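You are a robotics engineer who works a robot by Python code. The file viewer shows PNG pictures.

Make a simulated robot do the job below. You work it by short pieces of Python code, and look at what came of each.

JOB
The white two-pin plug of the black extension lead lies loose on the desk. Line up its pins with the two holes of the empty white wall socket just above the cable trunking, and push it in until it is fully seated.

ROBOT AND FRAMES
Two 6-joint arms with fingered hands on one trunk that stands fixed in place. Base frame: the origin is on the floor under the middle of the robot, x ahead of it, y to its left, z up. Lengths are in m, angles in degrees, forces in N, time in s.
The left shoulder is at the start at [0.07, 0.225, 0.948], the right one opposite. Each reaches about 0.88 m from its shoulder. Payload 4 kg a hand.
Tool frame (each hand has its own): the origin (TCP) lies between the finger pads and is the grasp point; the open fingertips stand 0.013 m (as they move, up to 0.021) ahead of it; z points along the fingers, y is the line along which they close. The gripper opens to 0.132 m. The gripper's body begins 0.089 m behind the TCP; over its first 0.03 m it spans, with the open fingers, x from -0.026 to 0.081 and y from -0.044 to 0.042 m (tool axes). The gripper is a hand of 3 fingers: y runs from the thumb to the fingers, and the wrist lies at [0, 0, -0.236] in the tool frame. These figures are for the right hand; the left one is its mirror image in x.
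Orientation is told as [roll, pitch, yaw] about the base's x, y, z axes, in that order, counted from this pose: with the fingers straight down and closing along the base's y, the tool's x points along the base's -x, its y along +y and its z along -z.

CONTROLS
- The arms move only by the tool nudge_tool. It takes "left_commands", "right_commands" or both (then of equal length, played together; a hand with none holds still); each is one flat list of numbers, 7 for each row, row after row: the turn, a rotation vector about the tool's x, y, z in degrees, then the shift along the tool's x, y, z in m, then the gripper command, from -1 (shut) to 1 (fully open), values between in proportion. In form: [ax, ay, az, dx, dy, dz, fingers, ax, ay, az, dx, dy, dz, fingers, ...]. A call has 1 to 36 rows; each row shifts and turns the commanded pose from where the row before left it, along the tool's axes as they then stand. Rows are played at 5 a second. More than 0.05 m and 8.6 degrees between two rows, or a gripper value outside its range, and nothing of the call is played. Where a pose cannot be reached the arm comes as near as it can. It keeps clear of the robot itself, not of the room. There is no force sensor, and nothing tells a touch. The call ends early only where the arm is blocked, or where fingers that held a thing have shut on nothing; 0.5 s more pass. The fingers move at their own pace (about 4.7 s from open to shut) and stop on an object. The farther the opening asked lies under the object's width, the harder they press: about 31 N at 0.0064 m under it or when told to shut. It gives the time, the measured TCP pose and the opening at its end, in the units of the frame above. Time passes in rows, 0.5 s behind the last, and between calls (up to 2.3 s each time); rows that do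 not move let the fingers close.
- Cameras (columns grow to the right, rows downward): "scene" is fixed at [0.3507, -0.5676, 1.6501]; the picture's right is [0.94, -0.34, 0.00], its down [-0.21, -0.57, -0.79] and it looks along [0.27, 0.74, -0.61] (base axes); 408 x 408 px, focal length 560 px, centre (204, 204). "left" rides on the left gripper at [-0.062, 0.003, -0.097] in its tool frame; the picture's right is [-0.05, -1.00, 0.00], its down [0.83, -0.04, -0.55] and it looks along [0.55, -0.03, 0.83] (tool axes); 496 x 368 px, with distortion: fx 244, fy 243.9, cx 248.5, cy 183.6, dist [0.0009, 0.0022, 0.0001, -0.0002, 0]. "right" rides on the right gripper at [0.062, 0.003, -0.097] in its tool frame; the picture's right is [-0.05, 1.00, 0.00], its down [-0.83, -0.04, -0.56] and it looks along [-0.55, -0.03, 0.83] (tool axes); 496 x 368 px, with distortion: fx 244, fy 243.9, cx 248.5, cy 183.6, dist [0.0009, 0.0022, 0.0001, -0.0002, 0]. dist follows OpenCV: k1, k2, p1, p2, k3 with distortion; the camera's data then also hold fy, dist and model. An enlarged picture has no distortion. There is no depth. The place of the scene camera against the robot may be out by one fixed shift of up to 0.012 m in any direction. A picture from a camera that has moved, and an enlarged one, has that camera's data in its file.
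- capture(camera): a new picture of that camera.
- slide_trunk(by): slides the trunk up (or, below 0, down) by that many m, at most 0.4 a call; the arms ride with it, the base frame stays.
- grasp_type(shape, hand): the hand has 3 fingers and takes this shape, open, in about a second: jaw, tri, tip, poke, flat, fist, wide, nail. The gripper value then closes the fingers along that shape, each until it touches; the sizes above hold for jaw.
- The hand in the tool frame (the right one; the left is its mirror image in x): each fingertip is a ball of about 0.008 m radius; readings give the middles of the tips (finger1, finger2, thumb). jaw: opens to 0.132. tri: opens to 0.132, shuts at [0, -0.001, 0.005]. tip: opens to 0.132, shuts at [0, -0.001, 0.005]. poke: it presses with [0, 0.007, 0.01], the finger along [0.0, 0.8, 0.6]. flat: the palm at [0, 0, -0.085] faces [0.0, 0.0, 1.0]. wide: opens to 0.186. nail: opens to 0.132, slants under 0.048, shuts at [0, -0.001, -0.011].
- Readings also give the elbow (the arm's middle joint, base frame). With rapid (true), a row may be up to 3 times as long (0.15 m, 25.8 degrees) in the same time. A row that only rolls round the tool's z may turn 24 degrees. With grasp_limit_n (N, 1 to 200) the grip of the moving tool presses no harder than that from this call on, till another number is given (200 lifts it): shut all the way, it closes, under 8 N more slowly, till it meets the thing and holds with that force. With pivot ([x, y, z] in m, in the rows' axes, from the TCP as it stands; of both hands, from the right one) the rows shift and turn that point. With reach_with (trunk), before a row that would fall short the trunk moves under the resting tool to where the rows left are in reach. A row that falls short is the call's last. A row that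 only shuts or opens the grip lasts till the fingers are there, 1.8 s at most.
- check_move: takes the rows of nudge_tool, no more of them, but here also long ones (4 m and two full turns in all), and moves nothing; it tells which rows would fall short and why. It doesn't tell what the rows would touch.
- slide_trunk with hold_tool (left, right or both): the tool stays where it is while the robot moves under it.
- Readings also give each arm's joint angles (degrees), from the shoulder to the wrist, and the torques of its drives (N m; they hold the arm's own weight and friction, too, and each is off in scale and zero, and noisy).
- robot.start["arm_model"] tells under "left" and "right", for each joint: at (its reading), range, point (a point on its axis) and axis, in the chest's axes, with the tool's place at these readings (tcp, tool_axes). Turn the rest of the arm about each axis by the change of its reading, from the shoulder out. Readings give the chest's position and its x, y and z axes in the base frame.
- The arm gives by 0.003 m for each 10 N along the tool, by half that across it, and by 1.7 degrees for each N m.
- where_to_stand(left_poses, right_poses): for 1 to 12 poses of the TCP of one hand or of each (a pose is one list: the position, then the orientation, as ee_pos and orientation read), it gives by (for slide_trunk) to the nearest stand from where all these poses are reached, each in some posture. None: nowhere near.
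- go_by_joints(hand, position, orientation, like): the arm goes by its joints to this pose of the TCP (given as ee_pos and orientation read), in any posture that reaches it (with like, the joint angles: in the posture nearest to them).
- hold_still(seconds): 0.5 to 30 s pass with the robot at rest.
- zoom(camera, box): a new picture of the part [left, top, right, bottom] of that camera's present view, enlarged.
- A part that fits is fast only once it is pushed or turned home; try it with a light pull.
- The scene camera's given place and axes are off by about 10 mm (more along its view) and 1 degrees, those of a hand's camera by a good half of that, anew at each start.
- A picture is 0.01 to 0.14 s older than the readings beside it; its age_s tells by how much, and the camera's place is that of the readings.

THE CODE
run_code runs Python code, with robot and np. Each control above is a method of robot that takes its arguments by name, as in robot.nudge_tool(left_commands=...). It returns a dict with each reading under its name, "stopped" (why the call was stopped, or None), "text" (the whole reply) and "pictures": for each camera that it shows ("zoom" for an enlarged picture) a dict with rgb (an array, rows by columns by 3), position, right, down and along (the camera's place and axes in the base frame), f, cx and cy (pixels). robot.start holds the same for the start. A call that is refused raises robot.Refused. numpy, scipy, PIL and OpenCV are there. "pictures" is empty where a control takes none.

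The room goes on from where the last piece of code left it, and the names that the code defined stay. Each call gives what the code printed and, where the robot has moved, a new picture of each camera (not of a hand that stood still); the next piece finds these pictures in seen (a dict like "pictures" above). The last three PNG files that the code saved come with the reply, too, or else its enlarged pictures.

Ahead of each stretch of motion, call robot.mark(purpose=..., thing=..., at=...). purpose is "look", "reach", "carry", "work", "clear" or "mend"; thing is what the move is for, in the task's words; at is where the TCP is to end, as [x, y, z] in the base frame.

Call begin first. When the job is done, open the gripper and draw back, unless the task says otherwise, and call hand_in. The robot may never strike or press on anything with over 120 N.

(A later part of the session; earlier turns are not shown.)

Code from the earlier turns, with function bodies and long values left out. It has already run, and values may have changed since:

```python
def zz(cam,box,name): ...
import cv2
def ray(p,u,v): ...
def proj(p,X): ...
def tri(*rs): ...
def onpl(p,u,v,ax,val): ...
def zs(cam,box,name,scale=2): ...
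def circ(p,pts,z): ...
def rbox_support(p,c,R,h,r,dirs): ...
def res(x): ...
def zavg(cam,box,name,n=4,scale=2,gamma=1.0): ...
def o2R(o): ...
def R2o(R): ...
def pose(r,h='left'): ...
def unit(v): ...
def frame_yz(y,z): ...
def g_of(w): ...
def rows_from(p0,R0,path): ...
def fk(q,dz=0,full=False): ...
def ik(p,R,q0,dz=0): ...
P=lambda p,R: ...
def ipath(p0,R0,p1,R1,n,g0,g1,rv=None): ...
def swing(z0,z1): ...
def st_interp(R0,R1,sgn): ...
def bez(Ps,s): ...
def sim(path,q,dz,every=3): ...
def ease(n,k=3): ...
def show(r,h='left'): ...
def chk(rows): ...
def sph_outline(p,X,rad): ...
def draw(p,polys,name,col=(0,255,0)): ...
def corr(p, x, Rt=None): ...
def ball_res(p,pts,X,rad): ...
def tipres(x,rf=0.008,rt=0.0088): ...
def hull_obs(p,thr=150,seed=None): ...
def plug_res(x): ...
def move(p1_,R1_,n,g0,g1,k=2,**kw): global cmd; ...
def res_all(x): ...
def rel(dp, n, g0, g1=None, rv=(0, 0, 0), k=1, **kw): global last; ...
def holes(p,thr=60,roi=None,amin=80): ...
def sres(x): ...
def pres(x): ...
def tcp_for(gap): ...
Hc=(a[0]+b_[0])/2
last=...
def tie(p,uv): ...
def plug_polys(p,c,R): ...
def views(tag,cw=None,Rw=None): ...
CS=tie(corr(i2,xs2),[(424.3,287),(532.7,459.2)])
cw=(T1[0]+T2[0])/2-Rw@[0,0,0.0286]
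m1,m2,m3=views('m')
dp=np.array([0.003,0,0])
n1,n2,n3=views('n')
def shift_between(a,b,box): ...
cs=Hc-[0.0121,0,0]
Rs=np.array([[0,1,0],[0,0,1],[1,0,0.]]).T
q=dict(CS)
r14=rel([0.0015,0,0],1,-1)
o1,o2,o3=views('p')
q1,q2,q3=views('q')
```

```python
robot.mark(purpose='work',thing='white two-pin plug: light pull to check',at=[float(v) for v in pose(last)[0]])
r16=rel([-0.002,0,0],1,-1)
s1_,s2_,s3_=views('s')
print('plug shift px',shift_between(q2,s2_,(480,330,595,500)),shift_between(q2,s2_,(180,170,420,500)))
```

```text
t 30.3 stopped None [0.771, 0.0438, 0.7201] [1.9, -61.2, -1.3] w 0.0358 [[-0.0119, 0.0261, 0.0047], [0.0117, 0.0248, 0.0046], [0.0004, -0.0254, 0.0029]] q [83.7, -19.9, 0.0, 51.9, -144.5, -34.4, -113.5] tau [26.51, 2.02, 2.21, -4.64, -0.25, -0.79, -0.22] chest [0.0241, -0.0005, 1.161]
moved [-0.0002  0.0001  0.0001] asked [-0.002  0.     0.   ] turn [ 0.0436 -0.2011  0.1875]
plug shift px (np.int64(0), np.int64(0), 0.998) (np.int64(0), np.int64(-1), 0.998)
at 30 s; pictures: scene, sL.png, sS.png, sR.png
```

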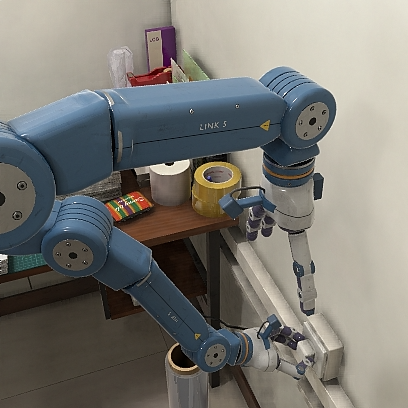

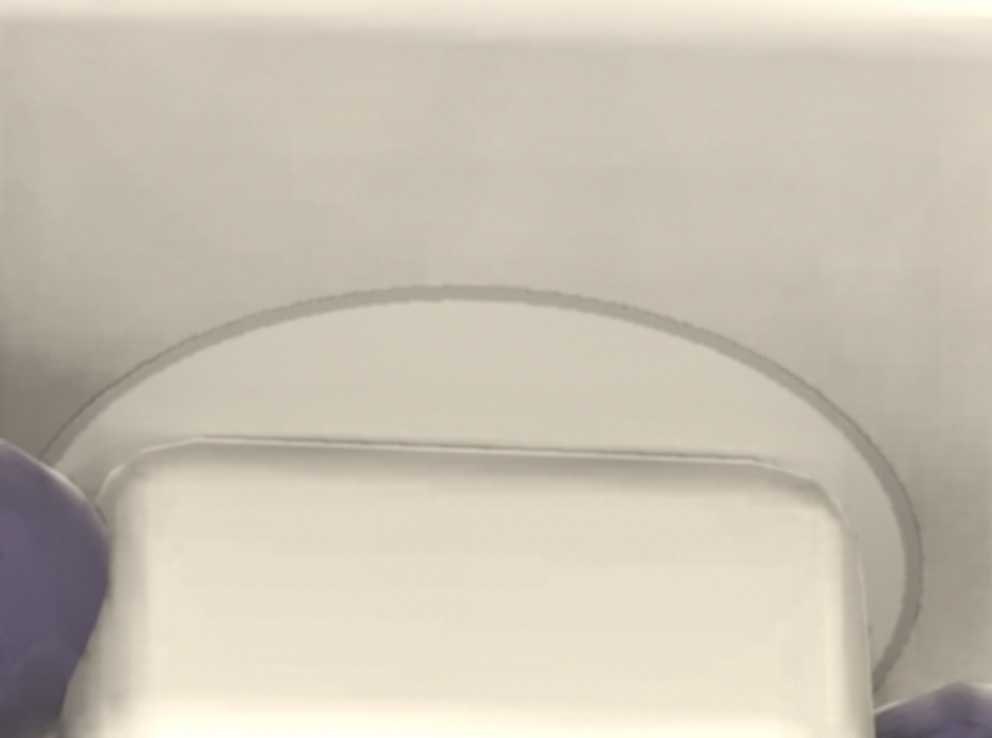

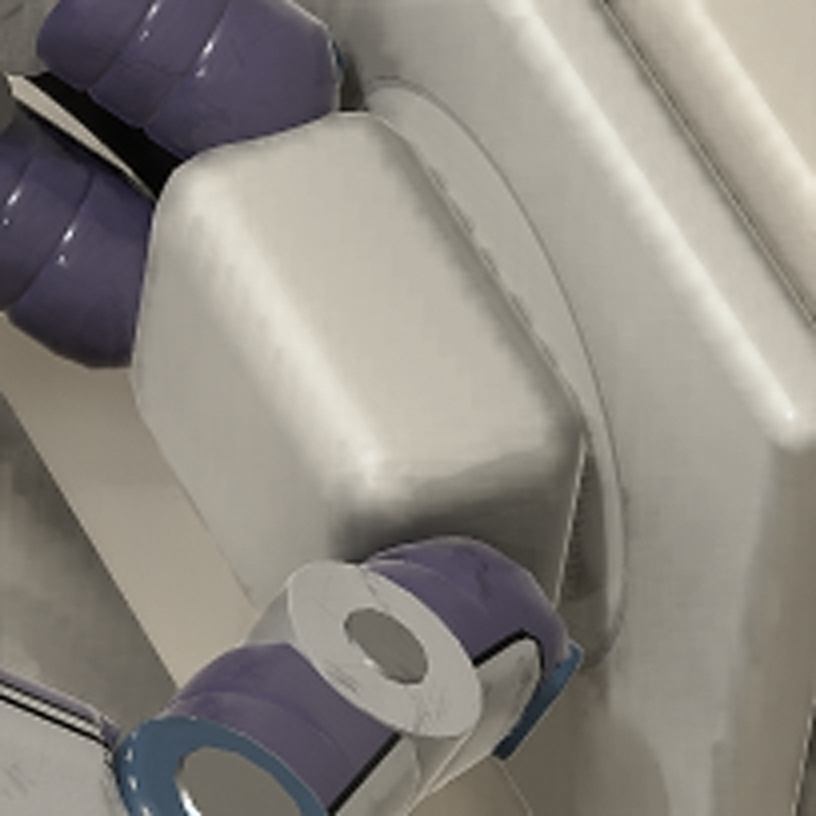

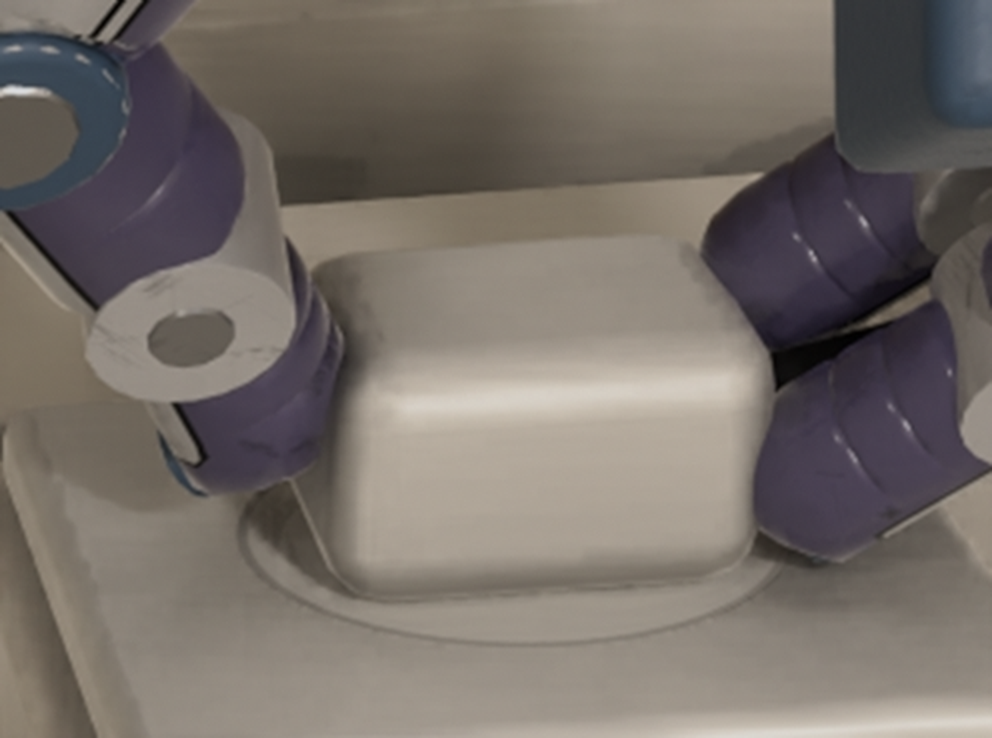

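```python
r17=rel([-0.002,0,0],1,-1)
t2=zavg('scene',[291,335,325,369],'tS',n=1)
sh=shift_between(q2,t2,(180,170,420,500));print('plug shift px',sh)
if abs(sh[0])<=3:
    pa,Ra=pose(last)
    pend=pa+[-0.10,0.06,0.05]
    path=[(pa,Ra,g_of(0.06))]+[(bez([pa,pa-0.06*Ra[:,2],pend],s),Ra,g_of(0.06+0.072*s)) for s in ease(12,2)]
    rows=rows_from(pa,Ra,path);rows[:6]=[0]*6
    if chk(rows):
        robot.mark(purpose='clear',thing='white two-pin plug',at=[float(v) for v in pend])
        last=robot.nudge_tool(left_commands=rows);show(last)
    else:
        robot.mark(purpose='clear',thing='white two-pin plug',at=[float(v) for v in pa])
        last=robot.nudge_tool(left_commands=rows[:7]);show(last)
    u2=zavg('scene',[291,335,325,369],'uS',n=2)
    print('plug shift px',shift_between(o2,u2,(480,330,595,500)),shift_between(o2,u2,(180,170,420,500)))
    q=dict(CS);q['rgb']=u2['rgb'];draw(q,plug_polys(q,cs,Rs)[:1],'uS')
    u3=zavg('right',[266,90,350,152],'uR',n=1)
    u4=zavg('scene',[0,0,408,408],'uA',n=1)
```

```text
t 30.6 stopped None [0.7708, 0.0439, 0.7201] [1.8, -61.3, -1.2] w 0.0357 [[-0.0119, 0.0254, 0.005], [0.0117, 0.0248, 0.0046], [0.0004, -0.0254, 0.0029]] q [83.6, -19.9, 0.0, 51.9, -144.6, -34.6, -113.4] tau [25.1, 1.55, 2.59, -3.39, -0.06, -0.51, -0.3] chest [0.0241, -0.0006, 1.161]
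moved [-0.0002  0.0001  0.    ] asked [-0.002  0.     0.   ] turn [-0.0503 -0.0989  0.0123]
plug shift px (np.int64(0), np.int64(0), 0.997)
rows 13 max 0.0 0.0148
every row is in reach
left fingertips at the last pose, as now bent (base frame): [[0.68, 0.13, 0.779], [0.669, 0.13, 0.757], [0.673, 0.08, 0.768]]
t 34.4 stopped None [0.6694, 0.1056, 0.7708] [1.1, -61.1, -0.7] w 0.1318 [[-0.0131, 0.0737, 0.0062], [0.0124, 0.0738, 0.0048], [0.0004, -0.0755, 0.0043]] q [103.7, -21.9, 0.0, 94.8, -158.8, -52.9, -88.5] tau [21.66, 2.84, 2.73, -1.66, -0.07, -0.43, -0.25] chest [0.0237, -0.0003, 1.161]
plug shift px (np.int64(-1), np.int64(3), 0.961) (np.int64(-1), np.int64(11), 0.974)
at 34 s; pictures: scene, left, uS.png, uR.png, uA.png
```

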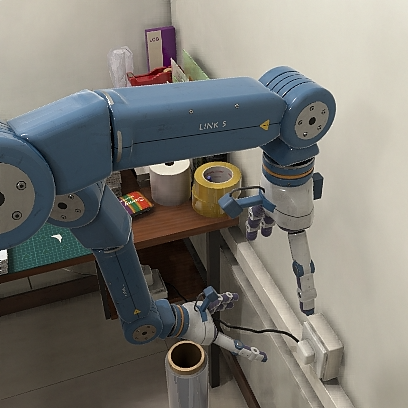

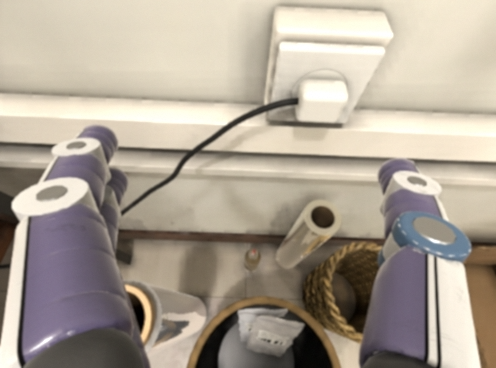

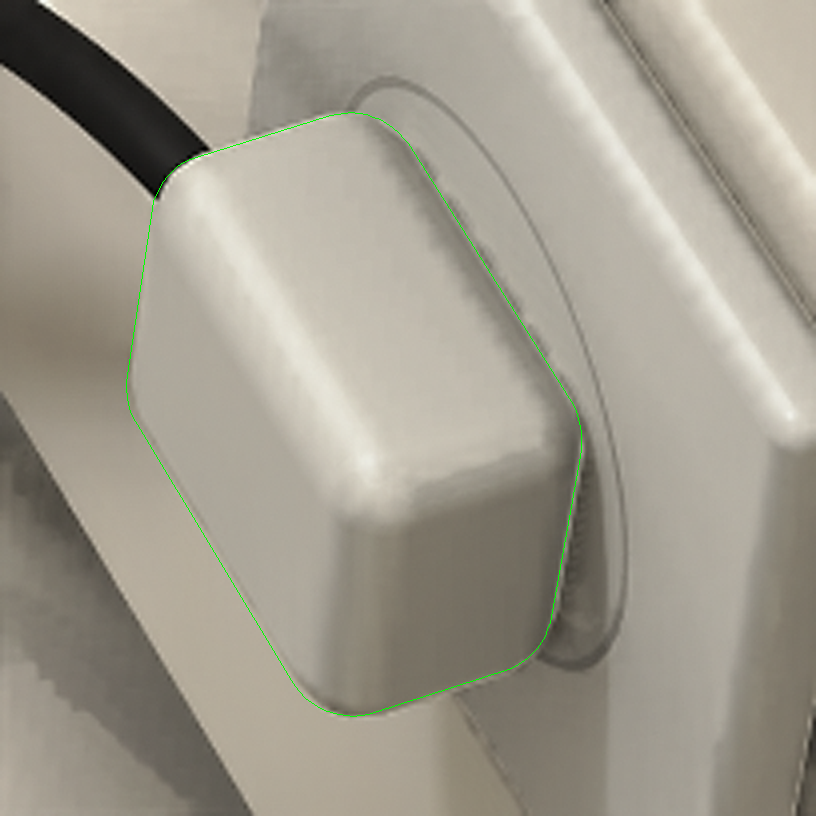

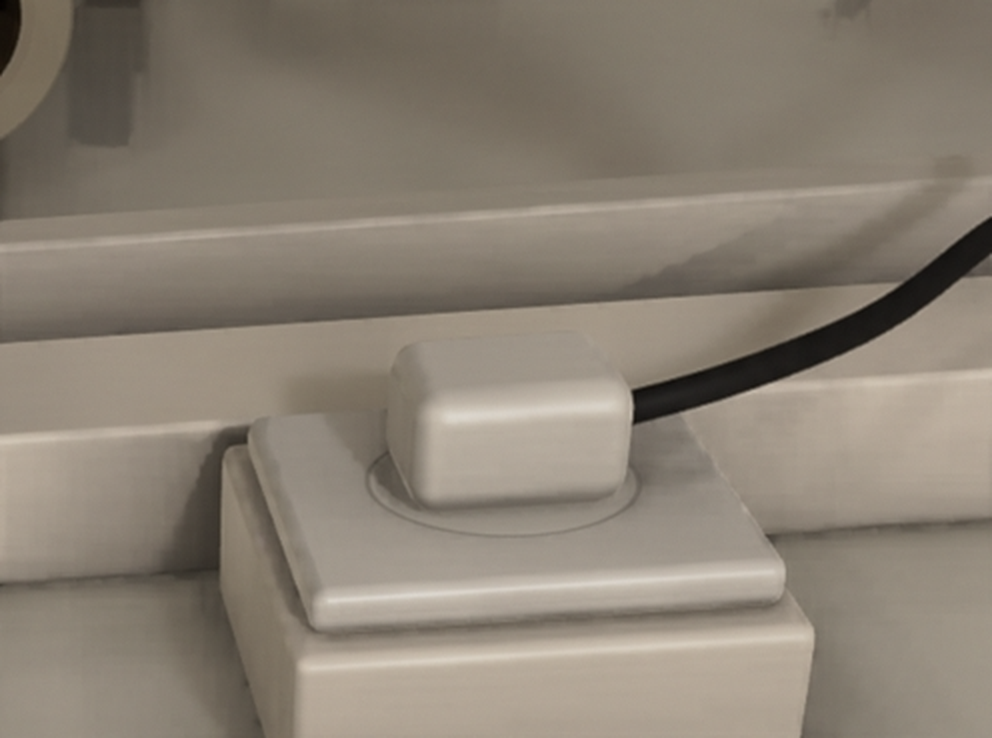

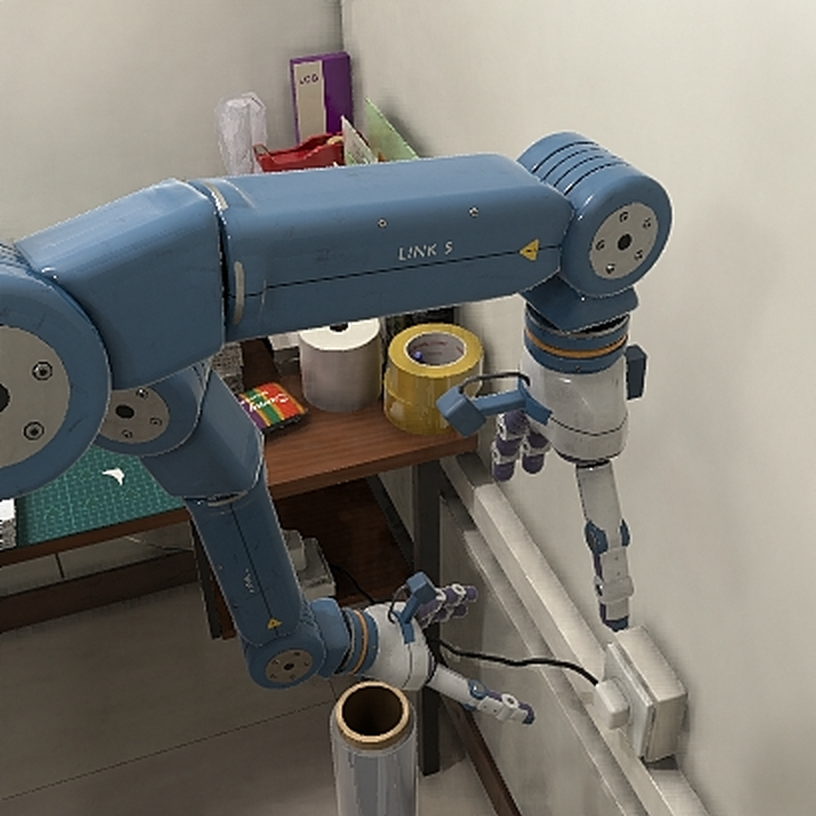

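```python
robot.hold_still(seconds=2)
v2=zavg('scene',[291,335,325,369],'vS',n=2)
print(shift_between(u2,v2,(480,330,595,500)),shift_between(u2,v2,(110,100,600,730)))
v3=zavg('left',[262,40,402,144],'vL',n=1)
```

```text
(np.int64(0), np.int64(0), 1.0) (np.int64(0), np.int64(0), 1.0)
at 36 s; pictures: scene, vS.png, vL.png
```

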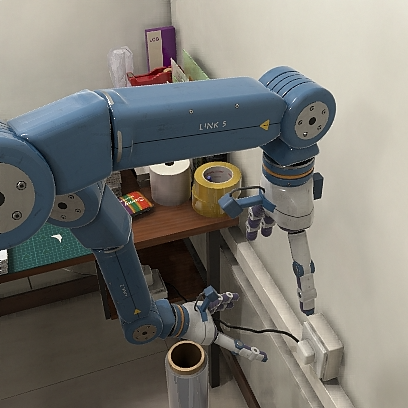

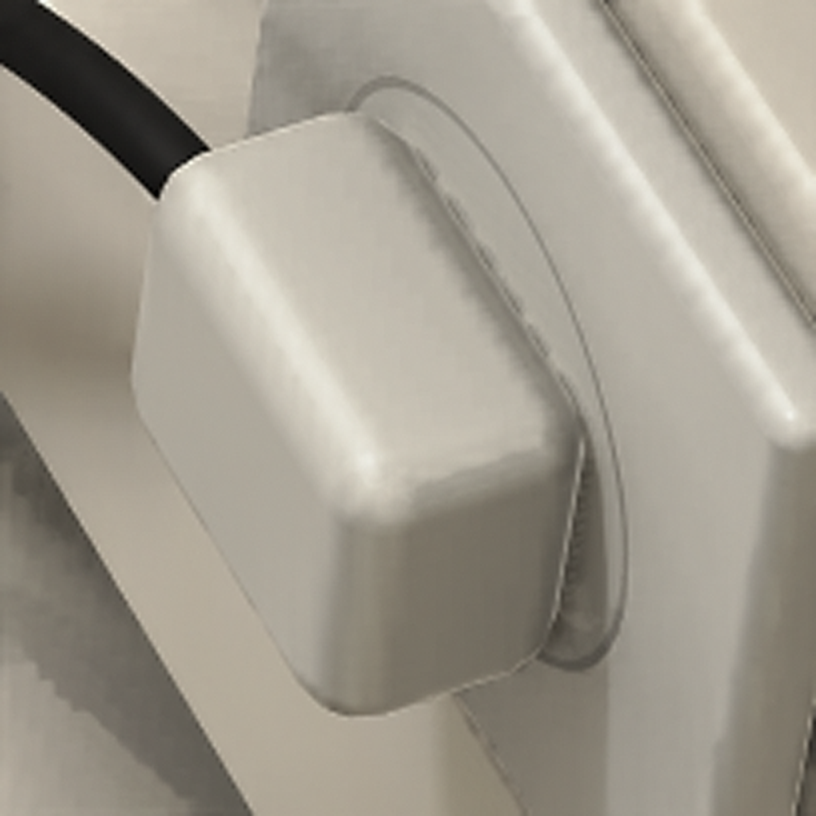

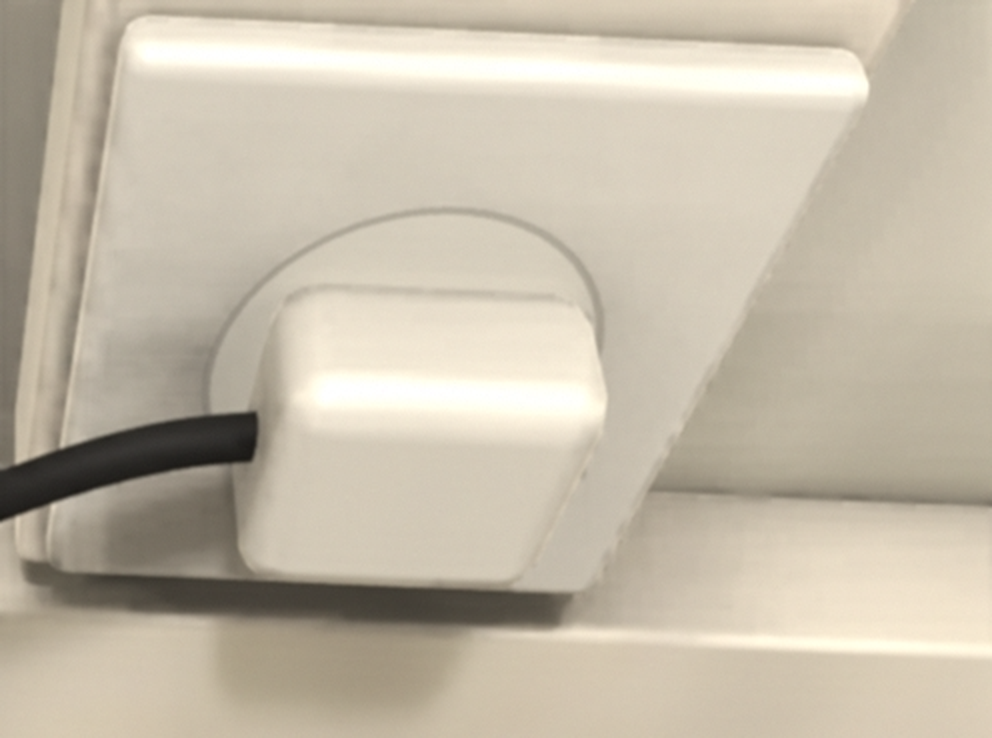

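Request:
hand_in()

```text
Handed in.
```

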